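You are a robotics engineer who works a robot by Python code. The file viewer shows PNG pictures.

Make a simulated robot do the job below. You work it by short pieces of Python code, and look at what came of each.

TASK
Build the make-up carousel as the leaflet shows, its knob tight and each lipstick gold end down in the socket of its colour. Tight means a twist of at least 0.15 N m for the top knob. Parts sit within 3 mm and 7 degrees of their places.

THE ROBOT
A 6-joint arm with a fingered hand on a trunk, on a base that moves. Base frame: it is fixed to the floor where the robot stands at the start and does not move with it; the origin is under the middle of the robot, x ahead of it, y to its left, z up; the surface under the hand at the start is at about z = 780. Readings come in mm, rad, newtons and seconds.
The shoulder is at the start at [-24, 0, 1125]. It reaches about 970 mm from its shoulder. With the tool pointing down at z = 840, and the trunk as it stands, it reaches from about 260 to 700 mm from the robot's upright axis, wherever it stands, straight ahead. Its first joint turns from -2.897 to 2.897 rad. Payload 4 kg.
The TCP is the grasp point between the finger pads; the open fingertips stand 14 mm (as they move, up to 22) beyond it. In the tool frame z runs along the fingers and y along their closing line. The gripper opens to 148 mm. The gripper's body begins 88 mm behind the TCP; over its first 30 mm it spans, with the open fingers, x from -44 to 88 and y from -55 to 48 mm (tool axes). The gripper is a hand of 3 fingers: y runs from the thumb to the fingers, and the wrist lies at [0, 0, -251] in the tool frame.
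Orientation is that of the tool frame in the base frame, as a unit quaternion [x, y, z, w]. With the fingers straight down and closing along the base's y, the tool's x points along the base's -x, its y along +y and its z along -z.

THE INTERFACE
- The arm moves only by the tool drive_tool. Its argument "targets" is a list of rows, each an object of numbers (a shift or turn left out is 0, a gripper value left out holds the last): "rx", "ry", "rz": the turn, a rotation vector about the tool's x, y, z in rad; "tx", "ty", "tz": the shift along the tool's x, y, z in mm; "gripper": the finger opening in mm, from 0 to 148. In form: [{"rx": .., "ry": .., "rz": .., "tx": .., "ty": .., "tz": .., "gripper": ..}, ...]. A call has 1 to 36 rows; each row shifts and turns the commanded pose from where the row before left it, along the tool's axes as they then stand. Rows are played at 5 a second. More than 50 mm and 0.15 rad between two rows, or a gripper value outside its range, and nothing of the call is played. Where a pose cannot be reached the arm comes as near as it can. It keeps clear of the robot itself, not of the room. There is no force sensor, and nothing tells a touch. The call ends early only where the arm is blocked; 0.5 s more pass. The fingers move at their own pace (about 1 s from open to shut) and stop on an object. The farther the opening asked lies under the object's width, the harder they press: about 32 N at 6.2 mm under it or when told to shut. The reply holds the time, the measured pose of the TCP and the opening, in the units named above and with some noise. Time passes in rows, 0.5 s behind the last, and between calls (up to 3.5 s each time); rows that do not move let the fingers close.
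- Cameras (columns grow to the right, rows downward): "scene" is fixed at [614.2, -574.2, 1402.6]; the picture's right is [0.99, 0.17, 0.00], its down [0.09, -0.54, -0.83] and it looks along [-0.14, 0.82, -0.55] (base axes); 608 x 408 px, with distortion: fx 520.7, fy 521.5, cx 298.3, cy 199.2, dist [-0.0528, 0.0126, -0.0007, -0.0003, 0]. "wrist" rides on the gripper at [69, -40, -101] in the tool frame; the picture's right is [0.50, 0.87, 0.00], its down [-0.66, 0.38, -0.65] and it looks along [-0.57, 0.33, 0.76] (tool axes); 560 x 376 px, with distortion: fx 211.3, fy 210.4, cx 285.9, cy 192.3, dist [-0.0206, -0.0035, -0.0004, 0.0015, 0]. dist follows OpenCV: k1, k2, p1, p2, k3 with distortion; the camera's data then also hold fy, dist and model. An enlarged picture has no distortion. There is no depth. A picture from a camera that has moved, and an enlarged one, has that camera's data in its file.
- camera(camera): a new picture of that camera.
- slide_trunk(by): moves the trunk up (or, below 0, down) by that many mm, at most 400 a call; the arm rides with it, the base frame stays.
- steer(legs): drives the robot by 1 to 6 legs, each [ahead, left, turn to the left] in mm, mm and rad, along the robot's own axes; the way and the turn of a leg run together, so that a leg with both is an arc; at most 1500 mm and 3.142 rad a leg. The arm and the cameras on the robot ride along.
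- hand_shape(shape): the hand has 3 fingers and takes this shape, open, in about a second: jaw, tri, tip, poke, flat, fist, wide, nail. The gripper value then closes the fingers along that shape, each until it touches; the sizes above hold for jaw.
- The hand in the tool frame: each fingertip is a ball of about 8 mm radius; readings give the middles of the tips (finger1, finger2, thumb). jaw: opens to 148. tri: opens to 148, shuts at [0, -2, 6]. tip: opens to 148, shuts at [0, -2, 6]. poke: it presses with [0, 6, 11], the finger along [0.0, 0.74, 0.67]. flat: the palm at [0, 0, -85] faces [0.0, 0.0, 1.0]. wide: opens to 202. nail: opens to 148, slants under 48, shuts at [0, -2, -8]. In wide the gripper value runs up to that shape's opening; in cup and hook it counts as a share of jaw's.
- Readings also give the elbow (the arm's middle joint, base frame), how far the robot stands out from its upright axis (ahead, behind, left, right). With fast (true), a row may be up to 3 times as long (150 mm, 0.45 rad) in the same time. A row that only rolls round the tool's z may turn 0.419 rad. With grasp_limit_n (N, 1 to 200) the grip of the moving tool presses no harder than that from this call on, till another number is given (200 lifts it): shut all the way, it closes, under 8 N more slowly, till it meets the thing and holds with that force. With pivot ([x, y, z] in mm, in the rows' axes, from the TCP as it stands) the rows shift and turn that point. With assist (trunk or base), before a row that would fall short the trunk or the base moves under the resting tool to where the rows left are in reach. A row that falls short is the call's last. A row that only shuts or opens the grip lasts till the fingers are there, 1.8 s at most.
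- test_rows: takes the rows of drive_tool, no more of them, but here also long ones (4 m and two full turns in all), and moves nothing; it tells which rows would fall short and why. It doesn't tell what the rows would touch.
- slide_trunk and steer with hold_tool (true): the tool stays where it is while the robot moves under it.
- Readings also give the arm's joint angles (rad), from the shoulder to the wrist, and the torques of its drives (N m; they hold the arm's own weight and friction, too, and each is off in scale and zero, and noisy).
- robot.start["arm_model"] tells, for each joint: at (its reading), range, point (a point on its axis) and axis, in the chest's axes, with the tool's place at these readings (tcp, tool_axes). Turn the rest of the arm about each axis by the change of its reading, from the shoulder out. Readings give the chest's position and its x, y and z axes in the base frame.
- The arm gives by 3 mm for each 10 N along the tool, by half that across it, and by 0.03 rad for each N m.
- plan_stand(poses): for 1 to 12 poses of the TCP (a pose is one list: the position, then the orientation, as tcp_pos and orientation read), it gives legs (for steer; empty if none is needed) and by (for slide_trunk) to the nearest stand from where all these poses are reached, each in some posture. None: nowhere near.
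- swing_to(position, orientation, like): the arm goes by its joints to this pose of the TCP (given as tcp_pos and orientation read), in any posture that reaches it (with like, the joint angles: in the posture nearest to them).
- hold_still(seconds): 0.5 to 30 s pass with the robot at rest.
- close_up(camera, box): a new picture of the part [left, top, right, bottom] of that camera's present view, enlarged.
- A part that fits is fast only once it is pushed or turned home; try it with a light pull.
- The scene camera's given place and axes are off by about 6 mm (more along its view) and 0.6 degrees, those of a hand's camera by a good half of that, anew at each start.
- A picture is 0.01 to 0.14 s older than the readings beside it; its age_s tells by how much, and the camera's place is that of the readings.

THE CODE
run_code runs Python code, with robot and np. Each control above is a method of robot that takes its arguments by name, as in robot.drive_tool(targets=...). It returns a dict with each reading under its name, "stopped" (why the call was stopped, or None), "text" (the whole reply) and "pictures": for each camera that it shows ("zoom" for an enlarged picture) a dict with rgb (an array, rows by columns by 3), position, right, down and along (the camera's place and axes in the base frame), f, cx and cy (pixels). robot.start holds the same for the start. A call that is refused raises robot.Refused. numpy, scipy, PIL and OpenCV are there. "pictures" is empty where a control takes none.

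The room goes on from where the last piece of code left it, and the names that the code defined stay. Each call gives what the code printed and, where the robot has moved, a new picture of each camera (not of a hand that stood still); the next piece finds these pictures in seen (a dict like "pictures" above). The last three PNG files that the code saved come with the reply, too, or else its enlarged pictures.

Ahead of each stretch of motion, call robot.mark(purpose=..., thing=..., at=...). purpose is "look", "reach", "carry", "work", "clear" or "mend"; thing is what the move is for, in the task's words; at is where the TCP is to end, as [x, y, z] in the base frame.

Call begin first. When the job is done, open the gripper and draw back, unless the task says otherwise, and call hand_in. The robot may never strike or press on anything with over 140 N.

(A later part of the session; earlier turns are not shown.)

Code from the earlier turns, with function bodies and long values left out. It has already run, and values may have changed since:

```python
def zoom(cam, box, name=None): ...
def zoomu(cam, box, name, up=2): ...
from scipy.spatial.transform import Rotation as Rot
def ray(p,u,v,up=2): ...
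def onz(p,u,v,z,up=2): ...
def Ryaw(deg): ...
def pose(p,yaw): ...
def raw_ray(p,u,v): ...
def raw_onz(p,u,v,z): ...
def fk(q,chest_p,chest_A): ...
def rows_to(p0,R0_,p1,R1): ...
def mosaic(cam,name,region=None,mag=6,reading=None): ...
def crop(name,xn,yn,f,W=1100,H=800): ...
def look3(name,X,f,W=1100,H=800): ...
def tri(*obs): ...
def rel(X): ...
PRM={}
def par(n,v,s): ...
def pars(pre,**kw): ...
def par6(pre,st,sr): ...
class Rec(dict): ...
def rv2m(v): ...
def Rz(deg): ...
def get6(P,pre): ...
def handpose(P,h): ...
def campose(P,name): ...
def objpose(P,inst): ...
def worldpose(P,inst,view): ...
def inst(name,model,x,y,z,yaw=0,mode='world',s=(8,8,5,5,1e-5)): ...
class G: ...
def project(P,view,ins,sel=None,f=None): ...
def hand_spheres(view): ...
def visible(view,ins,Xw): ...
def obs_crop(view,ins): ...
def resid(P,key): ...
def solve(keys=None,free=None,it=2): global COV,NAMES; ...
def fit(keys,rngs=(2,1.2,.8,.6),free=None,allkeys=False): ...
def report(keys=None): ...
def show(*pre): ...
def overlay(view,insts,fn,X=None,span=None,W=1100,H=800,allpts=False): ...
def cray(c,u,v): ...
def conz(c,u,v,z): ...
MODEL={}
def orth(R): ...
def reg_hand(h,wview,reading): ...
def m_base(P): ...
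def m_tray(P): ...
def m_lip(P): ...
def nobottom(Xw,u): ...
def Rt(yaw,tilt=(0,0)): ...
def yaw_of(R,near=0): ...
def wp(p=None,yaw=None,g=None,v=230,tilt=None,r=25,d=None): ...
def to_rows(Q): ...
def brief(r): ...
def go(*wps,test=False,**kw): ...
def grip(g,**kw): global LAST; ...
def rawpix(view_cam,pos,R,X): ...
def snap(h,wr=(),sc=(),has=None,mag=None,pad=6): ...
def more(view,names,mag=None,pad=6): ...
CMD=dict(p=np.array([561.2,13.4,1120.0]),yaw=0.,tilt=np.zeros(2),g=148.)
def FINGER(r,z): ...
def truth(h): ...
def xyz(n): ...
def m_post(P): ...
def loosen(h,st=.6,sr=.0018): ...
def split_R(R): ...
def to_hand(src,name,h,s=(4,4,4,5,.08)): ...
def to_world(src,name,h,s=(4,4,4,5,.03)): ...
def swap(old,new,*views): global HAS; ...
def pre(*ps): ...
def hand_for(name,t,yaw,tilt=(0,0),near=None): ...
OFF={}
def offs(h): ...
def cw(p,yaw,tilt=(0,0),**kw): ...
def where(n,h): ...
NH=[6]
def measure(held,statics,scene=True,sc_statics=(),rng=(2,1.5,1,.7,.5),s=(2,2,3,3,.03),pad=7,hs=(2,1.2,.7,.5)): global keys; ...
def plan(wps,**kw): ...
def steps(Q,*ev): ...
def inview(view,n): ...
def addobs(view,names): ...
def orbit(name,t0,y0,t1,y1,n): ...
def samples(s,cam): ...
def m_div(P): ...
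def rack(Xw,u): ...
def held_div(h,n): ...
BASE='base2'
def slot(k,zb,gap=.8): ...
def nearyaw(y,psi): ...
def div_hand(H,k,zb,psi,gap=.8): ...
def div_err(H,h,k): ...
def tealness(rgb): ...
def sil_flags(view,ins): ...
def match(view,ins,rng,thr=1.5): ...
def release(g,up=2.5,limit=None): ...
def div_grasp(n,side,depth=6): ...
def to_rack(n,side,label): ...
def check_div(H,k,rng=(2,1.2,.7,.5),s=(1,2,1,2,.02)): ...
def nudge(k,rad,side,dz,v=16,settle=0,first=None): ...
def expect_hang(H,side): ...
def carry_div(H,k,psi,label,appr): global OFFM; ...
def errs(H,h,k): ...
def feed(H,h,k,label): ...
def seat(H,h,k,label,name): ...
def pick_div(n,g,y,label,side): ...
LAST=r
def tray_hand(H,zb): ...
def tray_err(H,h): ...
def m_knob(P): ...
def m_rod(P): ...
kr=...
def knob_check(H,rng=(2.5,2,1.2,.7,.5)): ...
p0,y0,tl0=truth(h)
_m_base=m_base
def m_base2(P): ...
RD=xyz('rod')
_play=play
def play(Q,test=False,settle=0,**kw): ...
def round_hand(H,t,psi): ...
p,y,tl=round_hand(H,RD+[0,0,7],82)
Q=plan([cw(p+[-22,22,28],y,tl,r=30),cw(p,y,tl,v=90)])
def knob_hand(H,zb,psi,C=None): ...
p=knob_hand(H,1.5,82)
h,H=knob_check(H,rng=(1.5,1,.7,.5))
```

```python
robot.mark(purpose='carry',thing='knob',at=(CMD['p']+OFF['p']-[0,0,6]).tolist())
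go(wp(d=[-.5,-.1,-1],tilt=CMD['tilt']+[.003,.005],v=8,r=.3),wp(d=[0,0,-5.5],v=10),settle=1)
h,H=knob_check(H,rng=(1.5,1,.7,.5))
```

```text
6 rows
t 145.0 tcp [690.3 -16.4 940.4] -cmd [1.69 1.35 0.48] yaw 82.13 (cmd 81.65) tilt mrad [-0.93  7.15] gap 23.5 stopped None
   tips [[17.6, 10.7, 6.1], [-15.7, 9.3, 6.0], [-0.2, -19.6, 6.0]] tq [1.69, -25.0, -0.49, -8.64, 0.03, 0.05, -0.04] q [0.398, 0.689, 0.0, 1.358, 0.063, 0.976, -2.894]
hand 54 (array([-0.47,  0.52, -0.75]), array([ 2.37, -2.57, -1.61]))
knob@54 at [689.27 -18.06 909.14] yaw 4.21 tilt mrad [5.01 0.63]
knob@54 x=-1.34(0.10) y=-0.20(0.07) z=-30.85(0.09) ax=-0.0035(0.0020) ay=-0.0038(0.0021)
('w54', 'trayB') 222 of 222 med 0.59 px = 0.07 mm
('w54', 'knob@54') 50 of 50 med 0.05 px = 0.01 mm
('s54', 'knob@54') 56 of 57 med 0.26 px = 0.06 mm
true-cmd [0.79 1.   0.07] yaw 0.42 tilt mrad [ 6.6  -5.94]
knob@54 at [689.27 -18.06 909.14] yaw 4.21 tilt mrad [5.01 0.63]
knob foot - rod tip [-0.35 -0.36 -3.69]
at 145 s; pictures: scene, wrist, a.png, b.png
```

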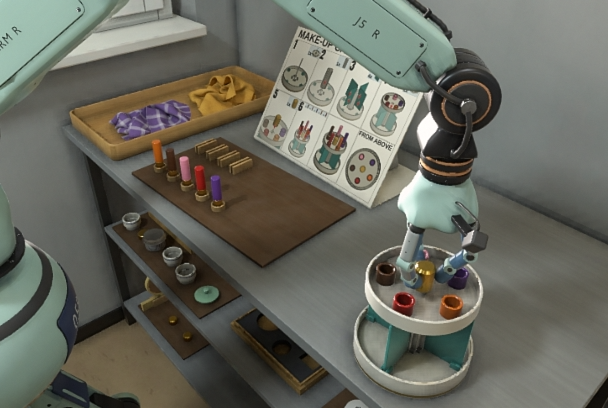

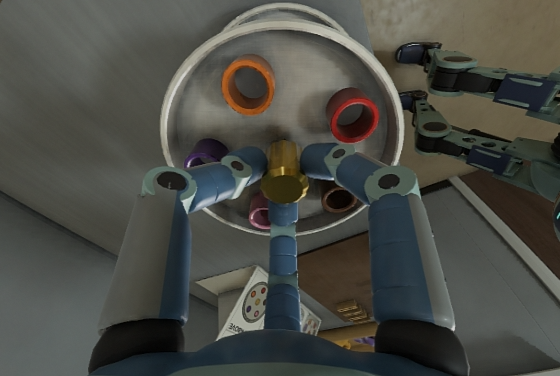

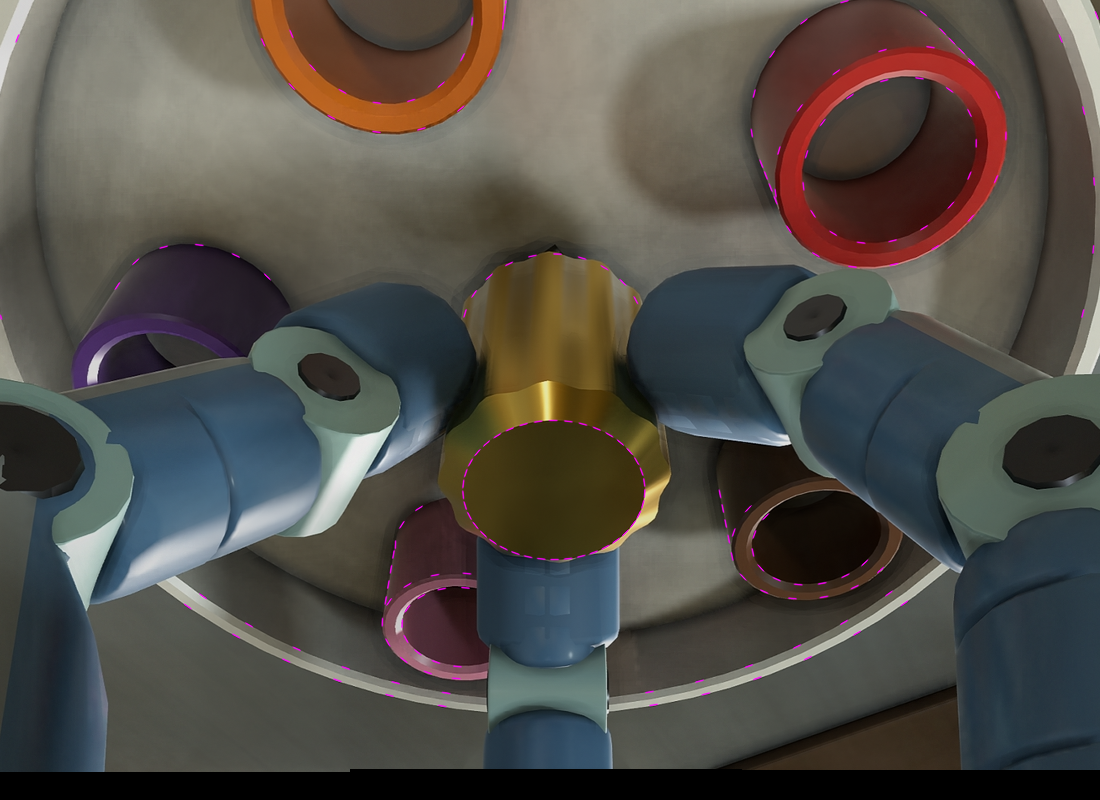

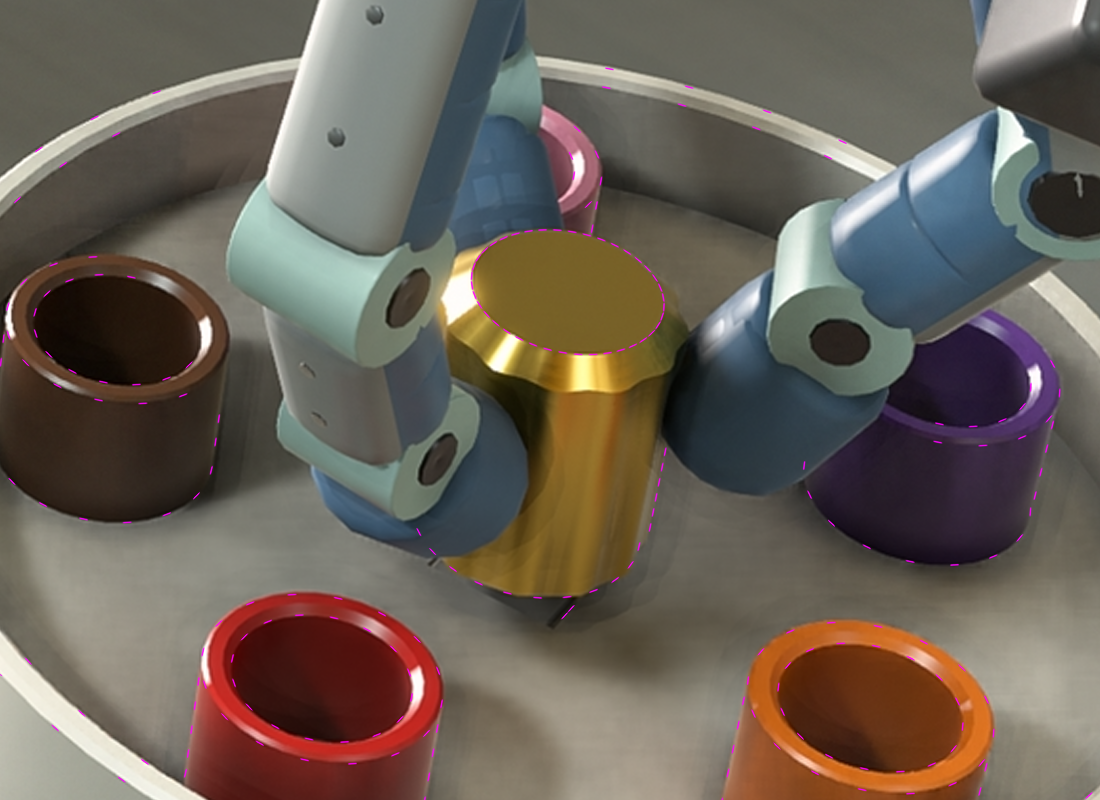

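```python
go(wp(d=[.15,.15,-4.5],v=10),settle=1)
h,H=knob_check(H,rng=(1.5,1,.7,.5))
```

```text
4 rows
t 146.2 tcp [690.7 -17.7 938.6] -cmd [ 1.94 -0.1   3.18] yaw 82.13 (cmd 81.65) tilt mrad [-1.12  4.33] gap 23.4 stopped None
   tips [[17.6, 10.7, 6.1], [-15.7, 9.3, 6.0], [-0.2, -19.6, 6.0]] tq [0.32, -23.23, -0.35, -7.87, 0.63, -0.05, -0.03] q [0.396, 0.695, 0.0, 1.358, 0.063, 0.97, -2.892]
hand 55 (array([-2.64,  1.11, -1.37]), array([ 1.55, -1.15, -1.48]))
knob@55 at [689.82 -17.66 906.1 ] yaw 4.20 tilt mrad [-1.69 -5.13]
knob@55 x=-1.48(0.10) y=-0.36(0.06) z=-30.71(0.09) ax=-0.0093(0.0019) ay=0.0020(0.0021)
('w55', 'trayB') 219 of 220 med 0.67 px = 0.08 mm
('w55', 'knob@55') 50 of 50 med 0.21 px = 0.02 mm
('s55', 'knob@55') 56 of 57 med 0.20 px = 0.04 mm
true-cmd [1.03 1.41 1.39] yaw 0.41 tilt mrad [ 6.52 -6.71]
knob@55 at [689.82 -17.66 906.1 ] yaw 4.20 tilt mrad [-1.69 -5.13]
knob foot - rod tip [ 0.2   0.03 -6.73]
at 146 s; pictures: scene, wrist, a.png, b.png
```

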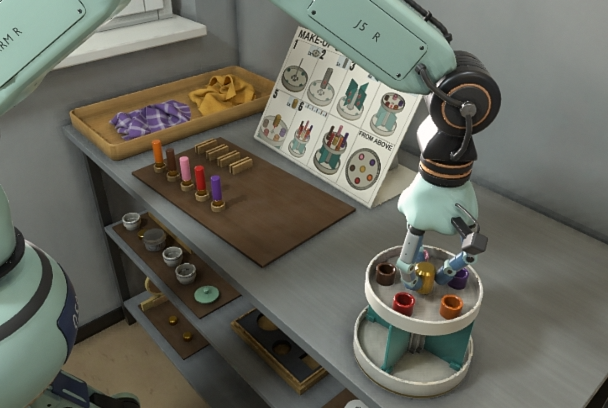

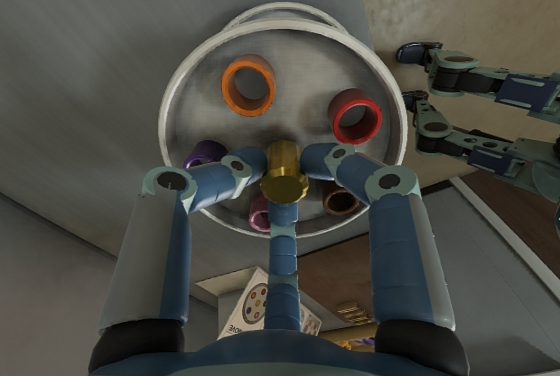

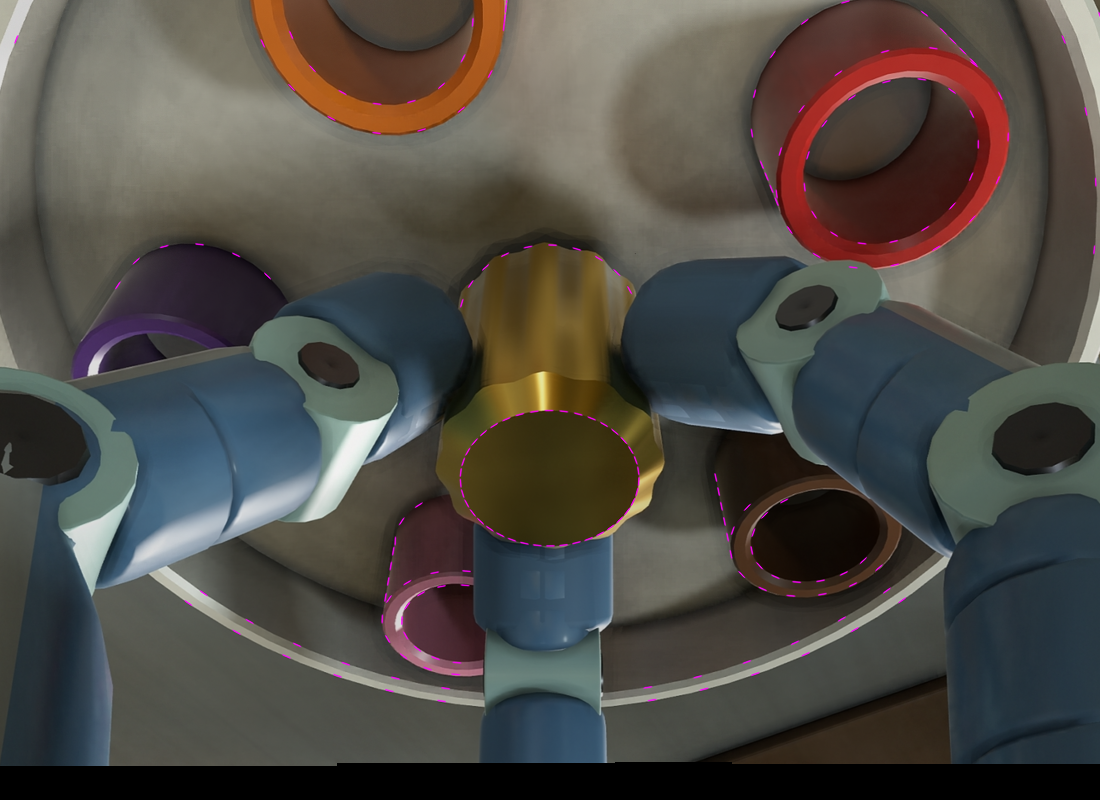

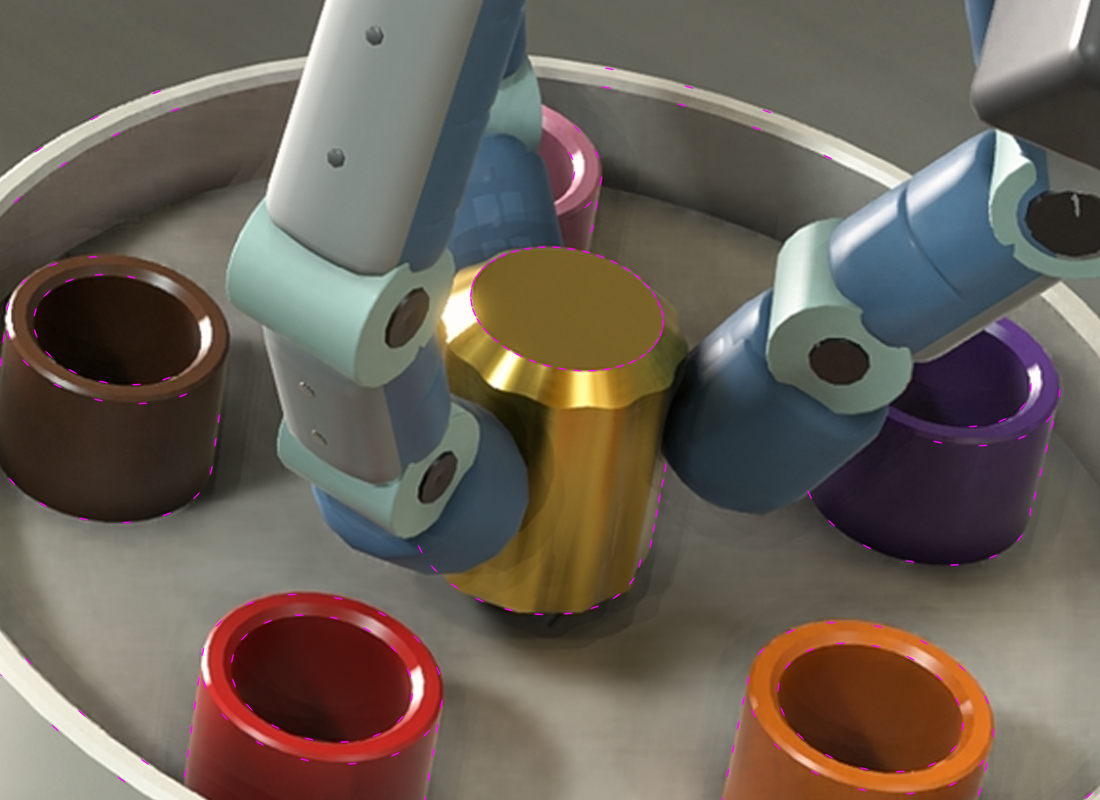

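```python
def twist(deg,dz,e,shift=(0,0),rate=17.,ramp=True):
    """turn about the knob's axis (e: its place in the hand)"""
    n=max(2,int(np.ceil(abs(deg)/rate))+(2 if ramp else 0));w=np.ones(n)
    if ramp and n>4: w[[0,-1]]=.33;w[[1,-2]]=.7
    u=np.r_[0,np.cumsum(w)/w.sum()];y0=CMD['yaw'];c=CMD['p']+Rz(y0)@[e[0],e[1],0];Q=[]
    for i,a in enumerate(u):
        y=y0+deg*a;Q.append(np.r_[c-Rz(y)@[e[0],e[1],0]+np.r_[shift,0]*min(1,i/2)+[0,0,dz*a],y,CMD['tilt'],CMD['g']])
    return np.array(Q)
def play_fast(Q,settle=0,**kw):
    Q=np.vstack([Q]+[Q[-1:]]*settle);r=_play(Q,False,0,fast=True,**kw)
    if 'out of reach' in r['text'] or r['stopped']: raise RuntimeError(r['text'])
    return r
def screw_check(H):
    h,H=measure(H,['trayB'],rng=(1.5,1,.7,.5),s=(1.5,1.5,2,1e-5,.03),sc_statics=['trayB',BASE]);t,_,tl=where(H,h);print('knob foot over tray %.2f'%(t[2]-PRM['trayB.z']),'off rod',(t-RD)[:2])
    overlay('w'+h,[H,'trayB'],'a.png',X=RD+[0,0,12],span=170);overlay('s'+h,[H,'trayB',BASE],'b.png',X=RD+[0,0,-35],span=280);return h,H
robot.mark(purpose='work',thing='knob',at=(CMD['p']+OFF['p']-[0,0,2]).tolist())
E=np.array([-1.45,-.2])
Q=twist(-160,-.8,E,shift=(0,-.4));print(robot.test_rows(targets=to_rows(Q))['text'][:200])
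r=play_fast(Q,settle=1)
h,H=screw_check(H)
```

```text
every row is in reach
fingertips at the last pose, as now bent (base frame): [[696.0, 0.0, 929.0], [703.0, -33.0, 929.0], [672.0, -23.0, 929.0]]
13 rows
t 149.0 tcp [688.9 -18.4 937.7] -cmd [-0.34  2.45  3.08] yaw -78.07 (cmd -78.35) tilt mrad [-2.43  9.7 ] gap 24.2 stopped None
   tips [[18.5, 9.8, 5.2], [-15.7, 9.3, 6.0], [-0.3, -19.6, 6.2]] tq [1.94, -23.58, -0.18, -8.85, 0.27, -0.44, -0.01] q [0.398, 0.7, 0.0, 1.354, 0.059, 0.976, -0.098]
hand 56 (array([ 1.17, -0.7 , -1.15]), array([-1.34, -2.57,  0.24]))
knob@56 at [689.5  -17.26 905.51] yaw -155.95 tilt mrad [4.18 2.95]
knob@56 x=-1.33(0.07) y=-0.60(0.08) z=-30.37(0.05) ax=0.0062(0.0022) ay=0.0051(0.0019)
('w56', 'trayB') 174 of 174 med 0.48 px = 0.06 mm
('w56', 'knob@56') 50 of 50 med 0.27 px = 0.03 mm
('s56', 'knob@56') 51 of 53 med 0.23 px = 0.05 mm
true-cmd [1.37 2.47 1.25] yaw 0.26 tilt mrad [ 2.84 -2.57]
knob@56 at [689.5  -17.26 905.51] yaw -155.95 tilt mrad [4.18 2.95]
knob foot over tray 3.69 off rod [-0.12  0.43]
at 149 s; pictures: scene, wrist, a.png, b.png
```

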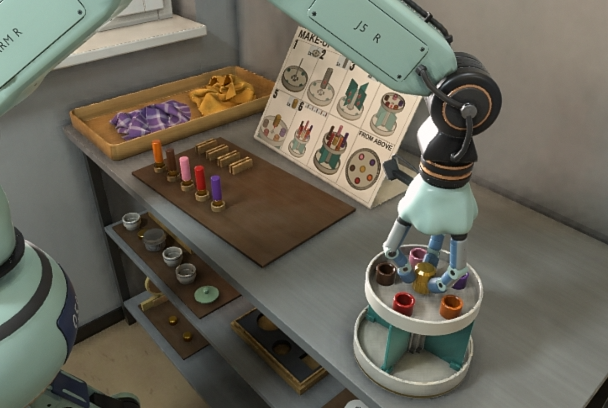

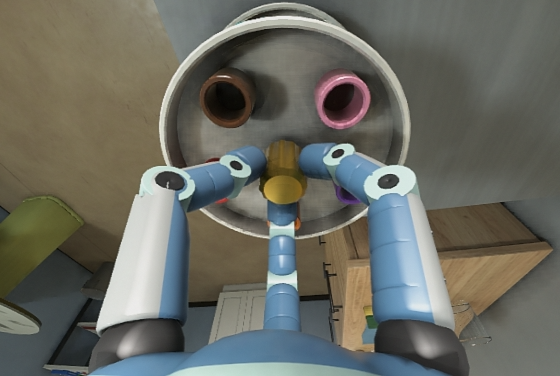

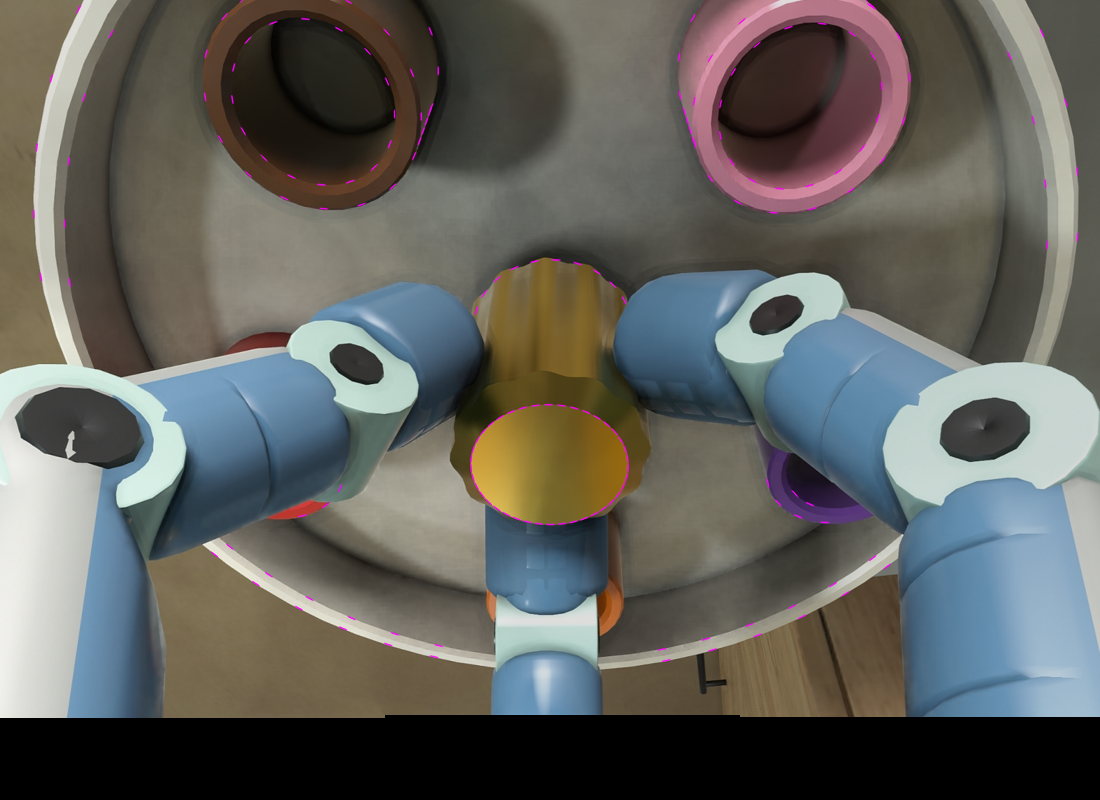

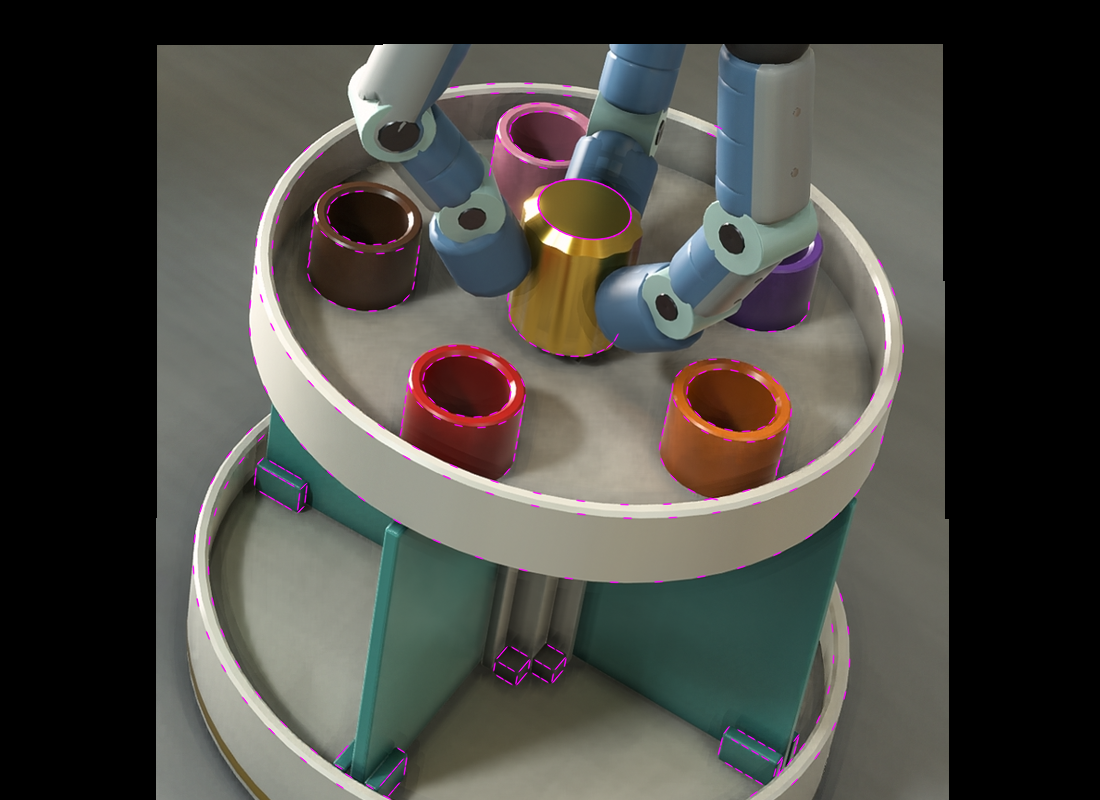

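```python
Q=twist(-166,-.5,E);print(robot.test_rows(targets=to_rows(Q))['text'][:60])
r=play_fast(Q,settle=1)
h,H=screw_check(H)
```

```text
every row is in reach
fingertips at the last pose, as now be
13 rows
t 151.7 tcp [688.9 -16.7 934.9] -cmd [0.96 1.54 0.78] yaw -244.11 (cmd -244.35) tilt mrad [1.06 1.69] gap 24.3 stopped None
   tips [[18.2, 8.2, 4.9], [-15.7, 9.3, 6.0], [0.1, -19.0, 6.4]] tq [1.58, -23.23, -0.44, -6.49, 0.06, 0.07, -0.04] q [0.396, 0.695, 0.0, 1.367, 0.065, 0.962, 2.798]
hand 57 (array([-0.12, -0.28,  0.37]), array([0.22, 0.01, 1.2 ]))
knob@57 at [689.82 -17.67 905.18] yaw 38.13 tilt mrad [-3.23 -3.56]
knob@57 x=-1.19(0.09) y=-0.72(0.08) z=-29.75(0.07) ax=-0.0029(0.0023) ay=0.0072(0.0023)
('w57', 'trayB') 220 of 222 med 0.72 px = 0.08 mm
('w57', 'knob@57') 49 of 49 med 0.24 px = 0.03 mm
('s57', 'knob@57') 32 of 32 med 0.50 px = 0.11 mm
true-cmd [0.77 1.28 0.81] yaw 0.34 tilt mrad [ 6.92 -8.34]
knob@57 at [689.82 -17.67 905.18] yaw 38.13 tilt mrad [-3.23 -3.56]
knob foot over tray 3.36 off rod [0.2  0.03]
at 152 s; pictures: scene, wrist, a.png, b.png
```

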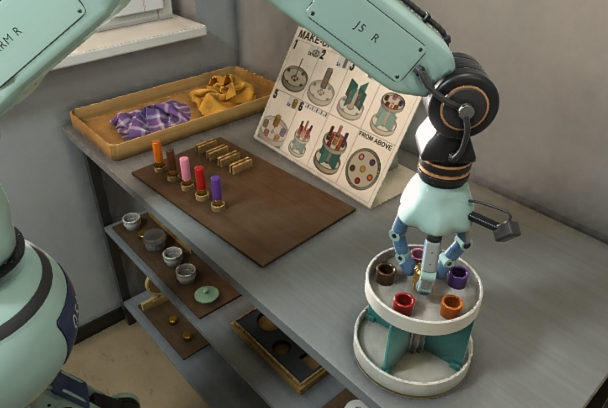

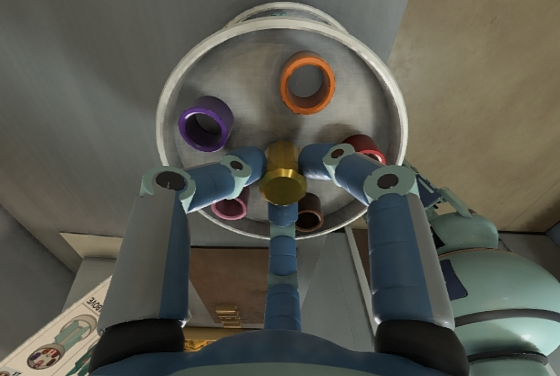

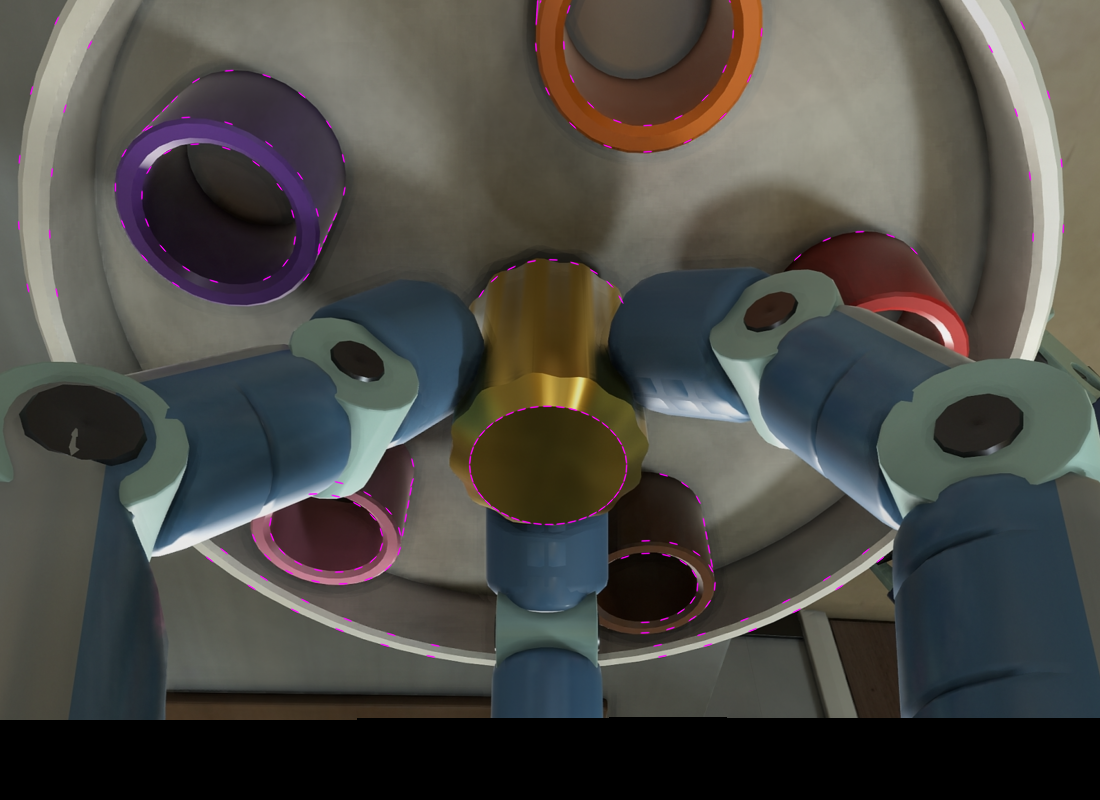

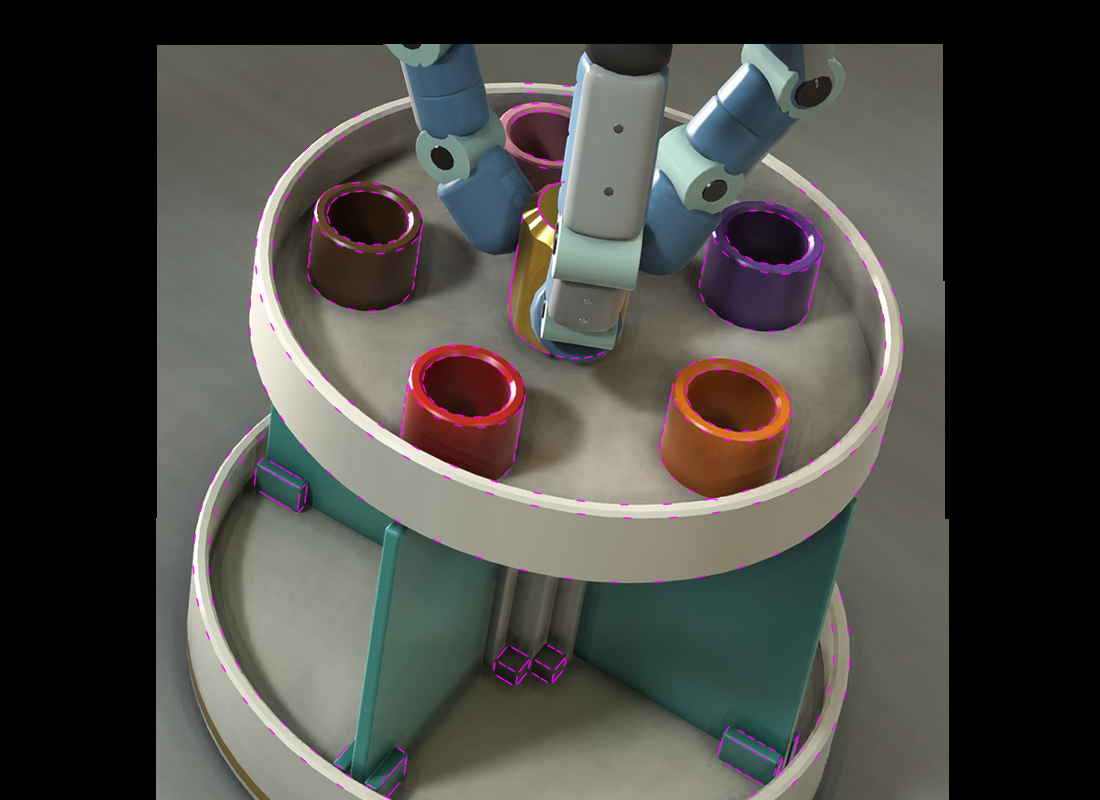

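```python
def rewind(H,h,target=86.,limit=7.5,off=(.9,1.2,-.4)):
    t,_=worldpose(PRM,H,'w'+h);nm='knobW'+h;to_world(H,nm,h,s=(1,1,1,1e-5,.02));swap(H,nm)
    goal=np.r_[RD[:2],t[2]+30.5]-off
    Q=twist(target-CMD['yaw'],0,(0,0),rate=23.5);n=len(Q)
    for i in range(1,n): Q[i,:3]=CMD['p']+(goal-CMD['p'])*min(1,i/5)
    Q=np.vstack([Q[:1],Q[:1],Q[:1],Q[1:]]);Q[1:,6]=39
    robot.mark(purpose='work',thing='knob',at=(goal+off).tolist())
    play_fast(Q);r=grip(0,grasp_limit_n=limit)
    NH[0]+=1;h=str(NH[0]);snap(h,wr=[nm,'trayB'],sc=[nm,'trayB',BASE]);loosen(h)
    ks=addobs('w'+h,['trayB']);fit(ks,(2,1.2,.7,.5),free=pre('h_'+h))
    H='knob@'+h;to_hand(nm,H,h,s=(1.5,1.5,1.5,1e-5,.02));swap(nm,H,'w'+h,'s'+h)
    kh=addobs('w'+h,[H])+addobs('s'+h,[H]);fit(kh,(1.5,1,.7,.5),free=pre(H));report(ks+kh);show(H);t,_,_=where(H,h);offs(h)
    print('knob foot over tray %.2f'%(t[2]-PRM['trayB.z']),'off rod',(t-RD)[:2])
    t,R=objpose(PRM,H);return h,H,(t+R@[0,0,22])[:2]
h,H,E=rewind(H,h);print(E)
overlay('w'+h,[H,'trayB'],'a.png',X=RD+[0,0,12],span=170);overlay('s'+h,[H,'trayB',BASE],'b.png',X=RD+[0,0,-35],span=280);
```

```text
19 rows
t 156.5 tcp [690.7 -17.1 937.1] -cmd [1.98 1.8  1.02] yaw 86.44 (cmd 86.00) tilt mrad [-5.48  5.83] gap 39.2 stopped None
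   tips [[23.3, 13.9, 6.7], [-24.2, 14.2, 5.4], [0.0, -28.0, 6.2]] tq [1.89, -25.88, -0.38, -8.1, 0.01, -0.08, -0.03] q [0.396, 0.7, 0.0, 1.354, 0.056, 0.974, -2.967]
t 158.0 tcp [690.5 -17.8 937.5] -cmd [1.78 1.1  1.42] yaw 86.19 (cmd 86.00) tilt mrad [-5.47  5.84] gap 21.6 stopped None
   tips [[17.4, 9.9, 7.2], [-17.4, 9.0, 5.7], [0.1, -19.4, 6.4]] tq [1.84, -25.34, -0.56, -9.27, 0.1, -0.31, -0.1] q [0.396, 0.698, 0.0, 1.354, 0.056, 0.974, -2.962]
hand 58 (array([-0.63,  0.79, -1.84]), array([ 2.05, -0.04, -0.89]))
('w58', 'trayB') 226 of 227 med 0.68 px = 0.08 mm
('w58', 'knob@58') 48 of 49 med 0.23 px = 0.03 mm
('s58', 'knob@58') 49 of 49 med 0.26 px = 0.06 mm
knob@58 x=0.02(0.09) y=0.18(0.08) z=-30.86(0.08) ax=-0.0029(0.0022) ay=-0.0026(0.0021)
knob@58 at [689.52 -17.63 905.11] yaw 38.13 tilt mrad [-1.7  3.3]
true-cmd [ 1.18  1.36 -0.11] yaw 0.21 tilt mrad [ 0.81 -4.24]
knob foot over tray 3.30 off rod [-0.1   0.06]
[-0.04  0.25]
at 158 s; pictures: scene, wrist, a.png, b.png
```

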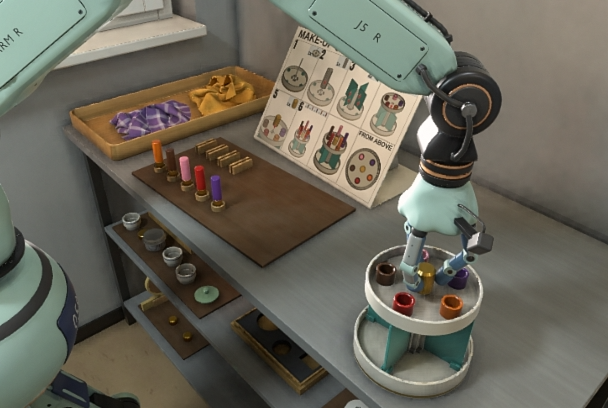

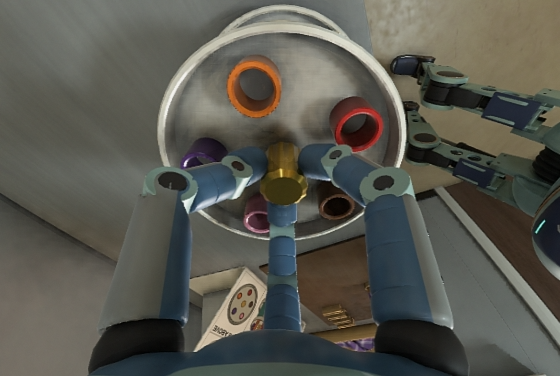

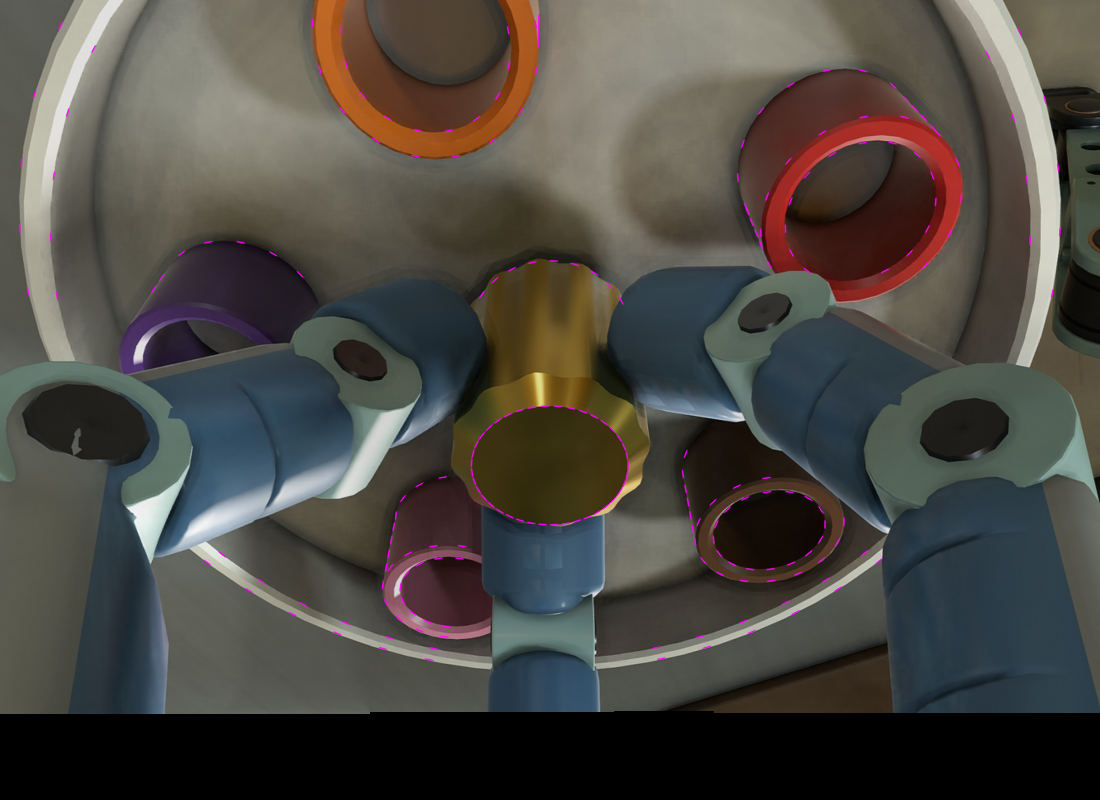

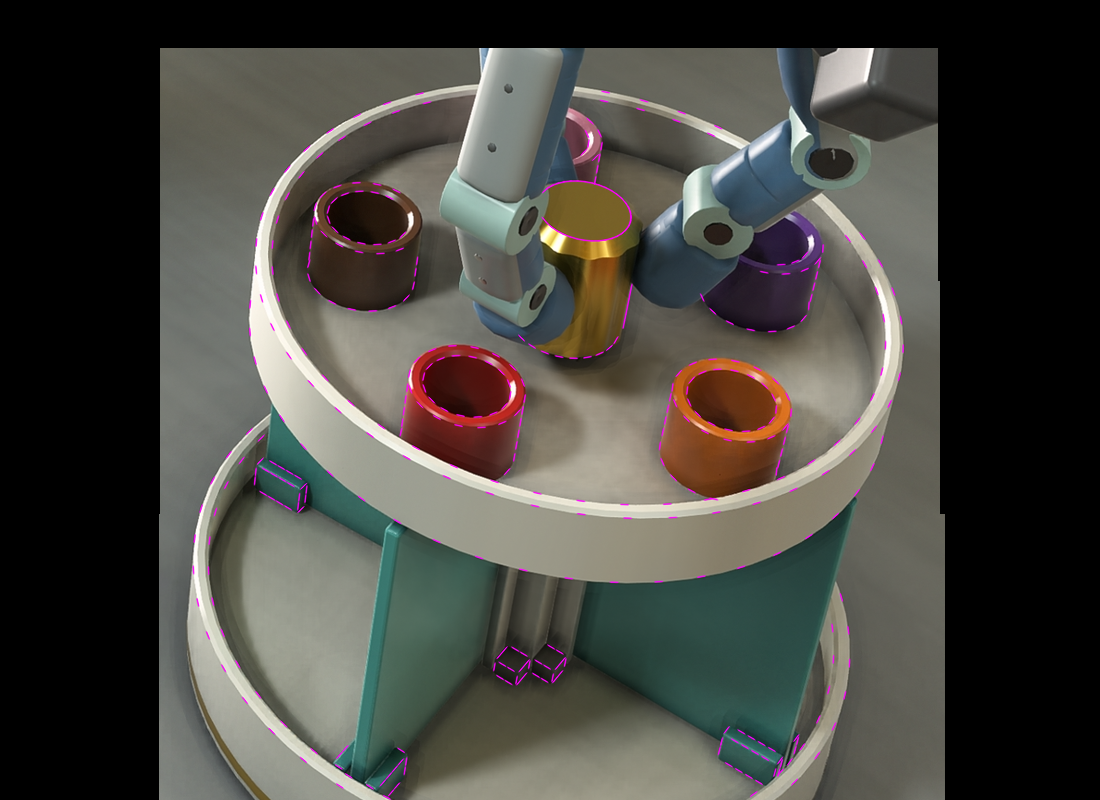

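```python
robot.mark(purpose='work',thing='knob',at=(CMD['p']+OFF['p']-[0,0,1]).tolist())
r=play_fast(twist(-336,-1.3,E,rate=21.),settle=1)
h,H=screw_check(H)
```

```text
19 rows
t 162.0 tcp [690.4 -16.7 935.1] -cmd [1.71 2.1  0.32] yaw -249.80 (cmd -250.00) tilt mrad [-1.49  8.36] gap 22.8 stopped None
   tips [[17.0, 10.3, 6.6], [-16.9, 9.3, 6.5], [0.2, -17.8, 5.2]] tq [1.95, -24.86, -0.48, -8.41, 0.05, 0.1, -0.03] q [0.398, 0.7, 0.0, 1.356, 0.061, 0.972, 2.899]
hand 59 (array([-0.21, -0.82,  0.92]), array([ 1.2 ,  0.35, -1.58]))
knob@59 at [689.59 -17.6  904.22] yaw 62.05 tilt mrad [-1.74  2.44]
knob@59 x=-0.01(0.10) y=0.22(0.07) z=-30.56(0.09) ax=-0.0046(0.0025) ay=0.0034(0.0023)
('w59', 'trayB') 247 of 248 med 0.73 px = 0.09 mm
('w59', 'knob@59') 48 of 49 med 0.23 px = 0.03 mm
('s59', 'knob@59') 20 of 20 med 0.28 px = 0.06 mm
true-cmd [ 1.35  1.28 -0.  ] yaw 0.13 tilt mrad [ 4.81 -2.66]
knob@59 at [689.59 -17.6  904.22] yaw 62.05 tilt mrad [-1.74  2.44]
knob foot over tray 2.40 off rod [-0.03  0.09]
at 162 s; pictures: scene, wrist, a.png, b.png
```

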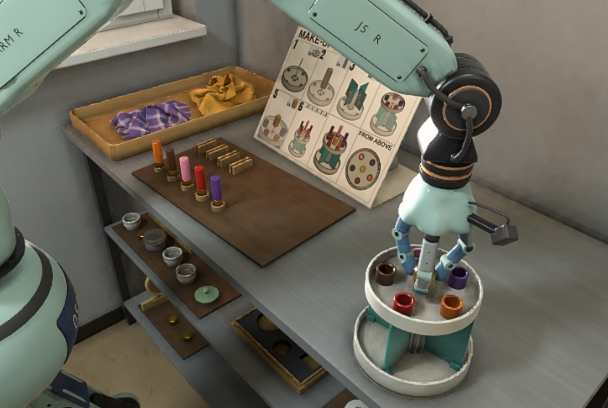

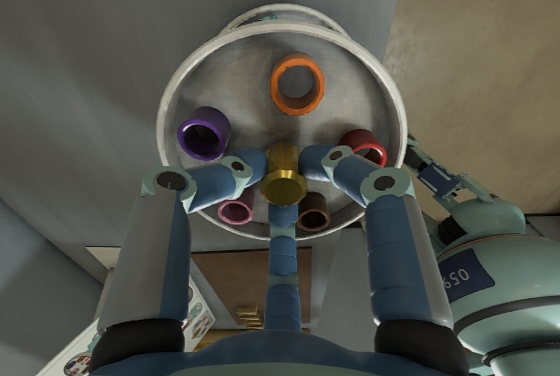

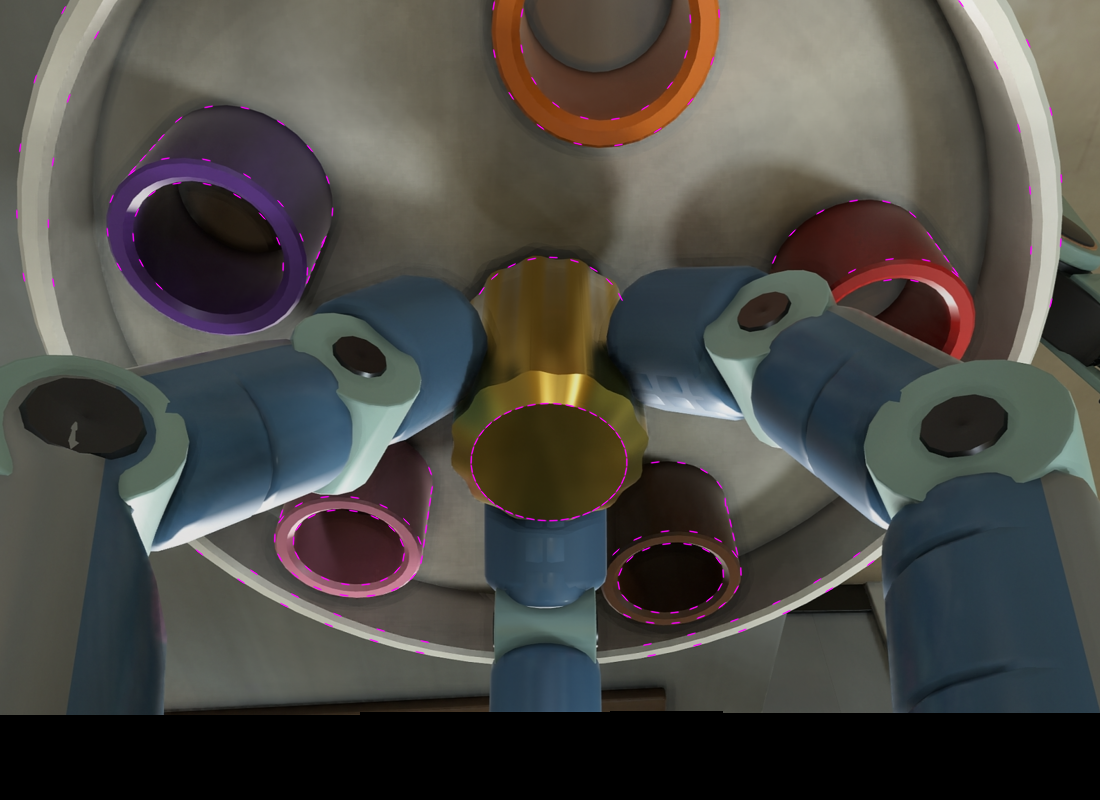

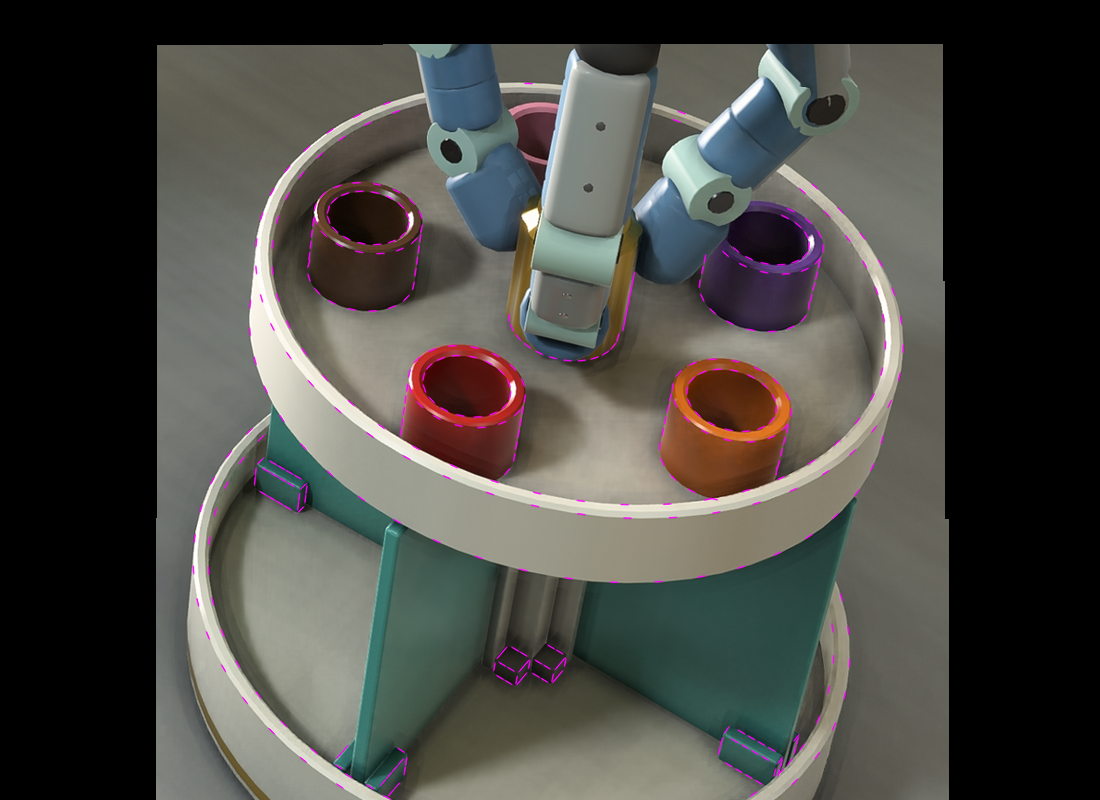

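```python
h,H,E=rewind(H,h,off=(1.2,1.3,-.2));print(E)
if np.hypot(*E)<1.5:
    robot.mark(purpose='work',thing='knob',at=(CMD['p']+OFF['p']-[0,0,1]).tolist())
    r=play_fast(twist(-336,-1.3,E,rate=21.),settle=1)
    h,H=screw_check(H)
```

```text
19 rows
t 166.8 tcp [689.4 -18.3 935.2] -cmd [0.98 0.7  0.28] yaw 86.60 (cmd 86.00) tilt mrad [-5.57  2.99] gap 40.5 stopped None
   tips [[24.4, 13.9, 5.8], [-23.3, 14.0, 6.4], [0.5, -27.5, 6.1]] tq [2.02, -25.02, -0.4, -8.52, 0.07, -0.04, -0.04] q [0.396, 0.698, 0.0, 1.363, 0.058, 0.962, -2.967]
t 168.1 tcp [688.9 -18.7 935.1] -cmd [0.48 0.3  0.18] yaw 86.27 (cmd 86.00) tilt mrad [-5.56  3.01] gap 24.6 stopped None
   tips [[17.2, 8.8, 6.6], [-17.7, 9.5, 5.6], [-0.2, -19.8, 5.3]] tq [1.78, -25.61, -0.39, -8.79, 0.18, -0.27, -0.08] q [0.396, 0.698, 0.0, 1.365, 0.058, 0.96, -2.964]
hand 60 (array([ 0.25,  2.75, -0.97]), array([ 1.42,  0.68, -0.37]))
('w60', 'trayB') 227 of 227 med 0.71 px = 0.08 mm
('w60', 'knob@60') 50 of 50 med 0.17 px = 0.02 mm
('s60', 'knob@60') 43 of 44 med 0.14 px = 0.03 mm
knob@60 x=0.49(0.11) y=-0.51(0.07) z=-29.17(0.09) ax=-0.0019(0.0021) ay=-0.0040(0.0024)
knob@60 at [689.61 -17.55 904.2 ] yaw 62.05 tilt mrad [-0.16  1.11]
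true-cmd [ 0.74  1.11 -1.55] yaw 0.22 tilt mrad [ 0.85 -7.29]
knob foot over tray 2.38 off rod [-0.01  0.14]
[ 0.4  -0.47]
19 rows
t 172.4 tcp [689.6 -17.9 932.6] -cmd [ 0.99  1.27 -1.02] yaw -249.73 (cmd -250.00) tilt mrad [-2.63  6.71] gap 25.4 stopped None
   tips [[17.2, 8.8, 6.6], [-16.8, 10.6, 6.2], [0.0, -18.8, 5.0]] tq [2.0, -25.97, -0.41, -9.83, 0.03, -0.65, -0.07] q [0.398, 0.702, 0.0, 1.36, 0.061, 0.965, 2.897]
hand 61 (array([-0.19,  0.38,  0.45]), array([ 1.81, -0.36, -0.34]))
knob@61 at [689.87 -17.39 903.35] yaw 86.01 tilt mrad [ 4.87 -4.23]
knob@61 x=0.44(0.11) y=-0.96(0.08) z=-29.14(0.10) ax=-0.0120(0.0026) ay=-0.0015(0.0024)
('w61', 'trayB') 236 of 237 med 0.68 px = 0.08 mm
('w61', 'knob@61') 49 of 49 med 0.19 px = 0.02 mm
('s61', 'knob@61') 14 of 17 med 0.16 px = 0.04 mm
true-cmd [ 0.69  1.04 -1.13] yaw 0.19 tilt mrad [ 4.21 -4.06]
knob@61 at [689.87 -17.39 903.35] yaw 86.01 tilt mrad [ 4.87 -4.23]
knob foot over tray 1.53 off rod [0.25 0.3 ]
at 172 s; pictures: scene, wrist, a.png, b.png
```

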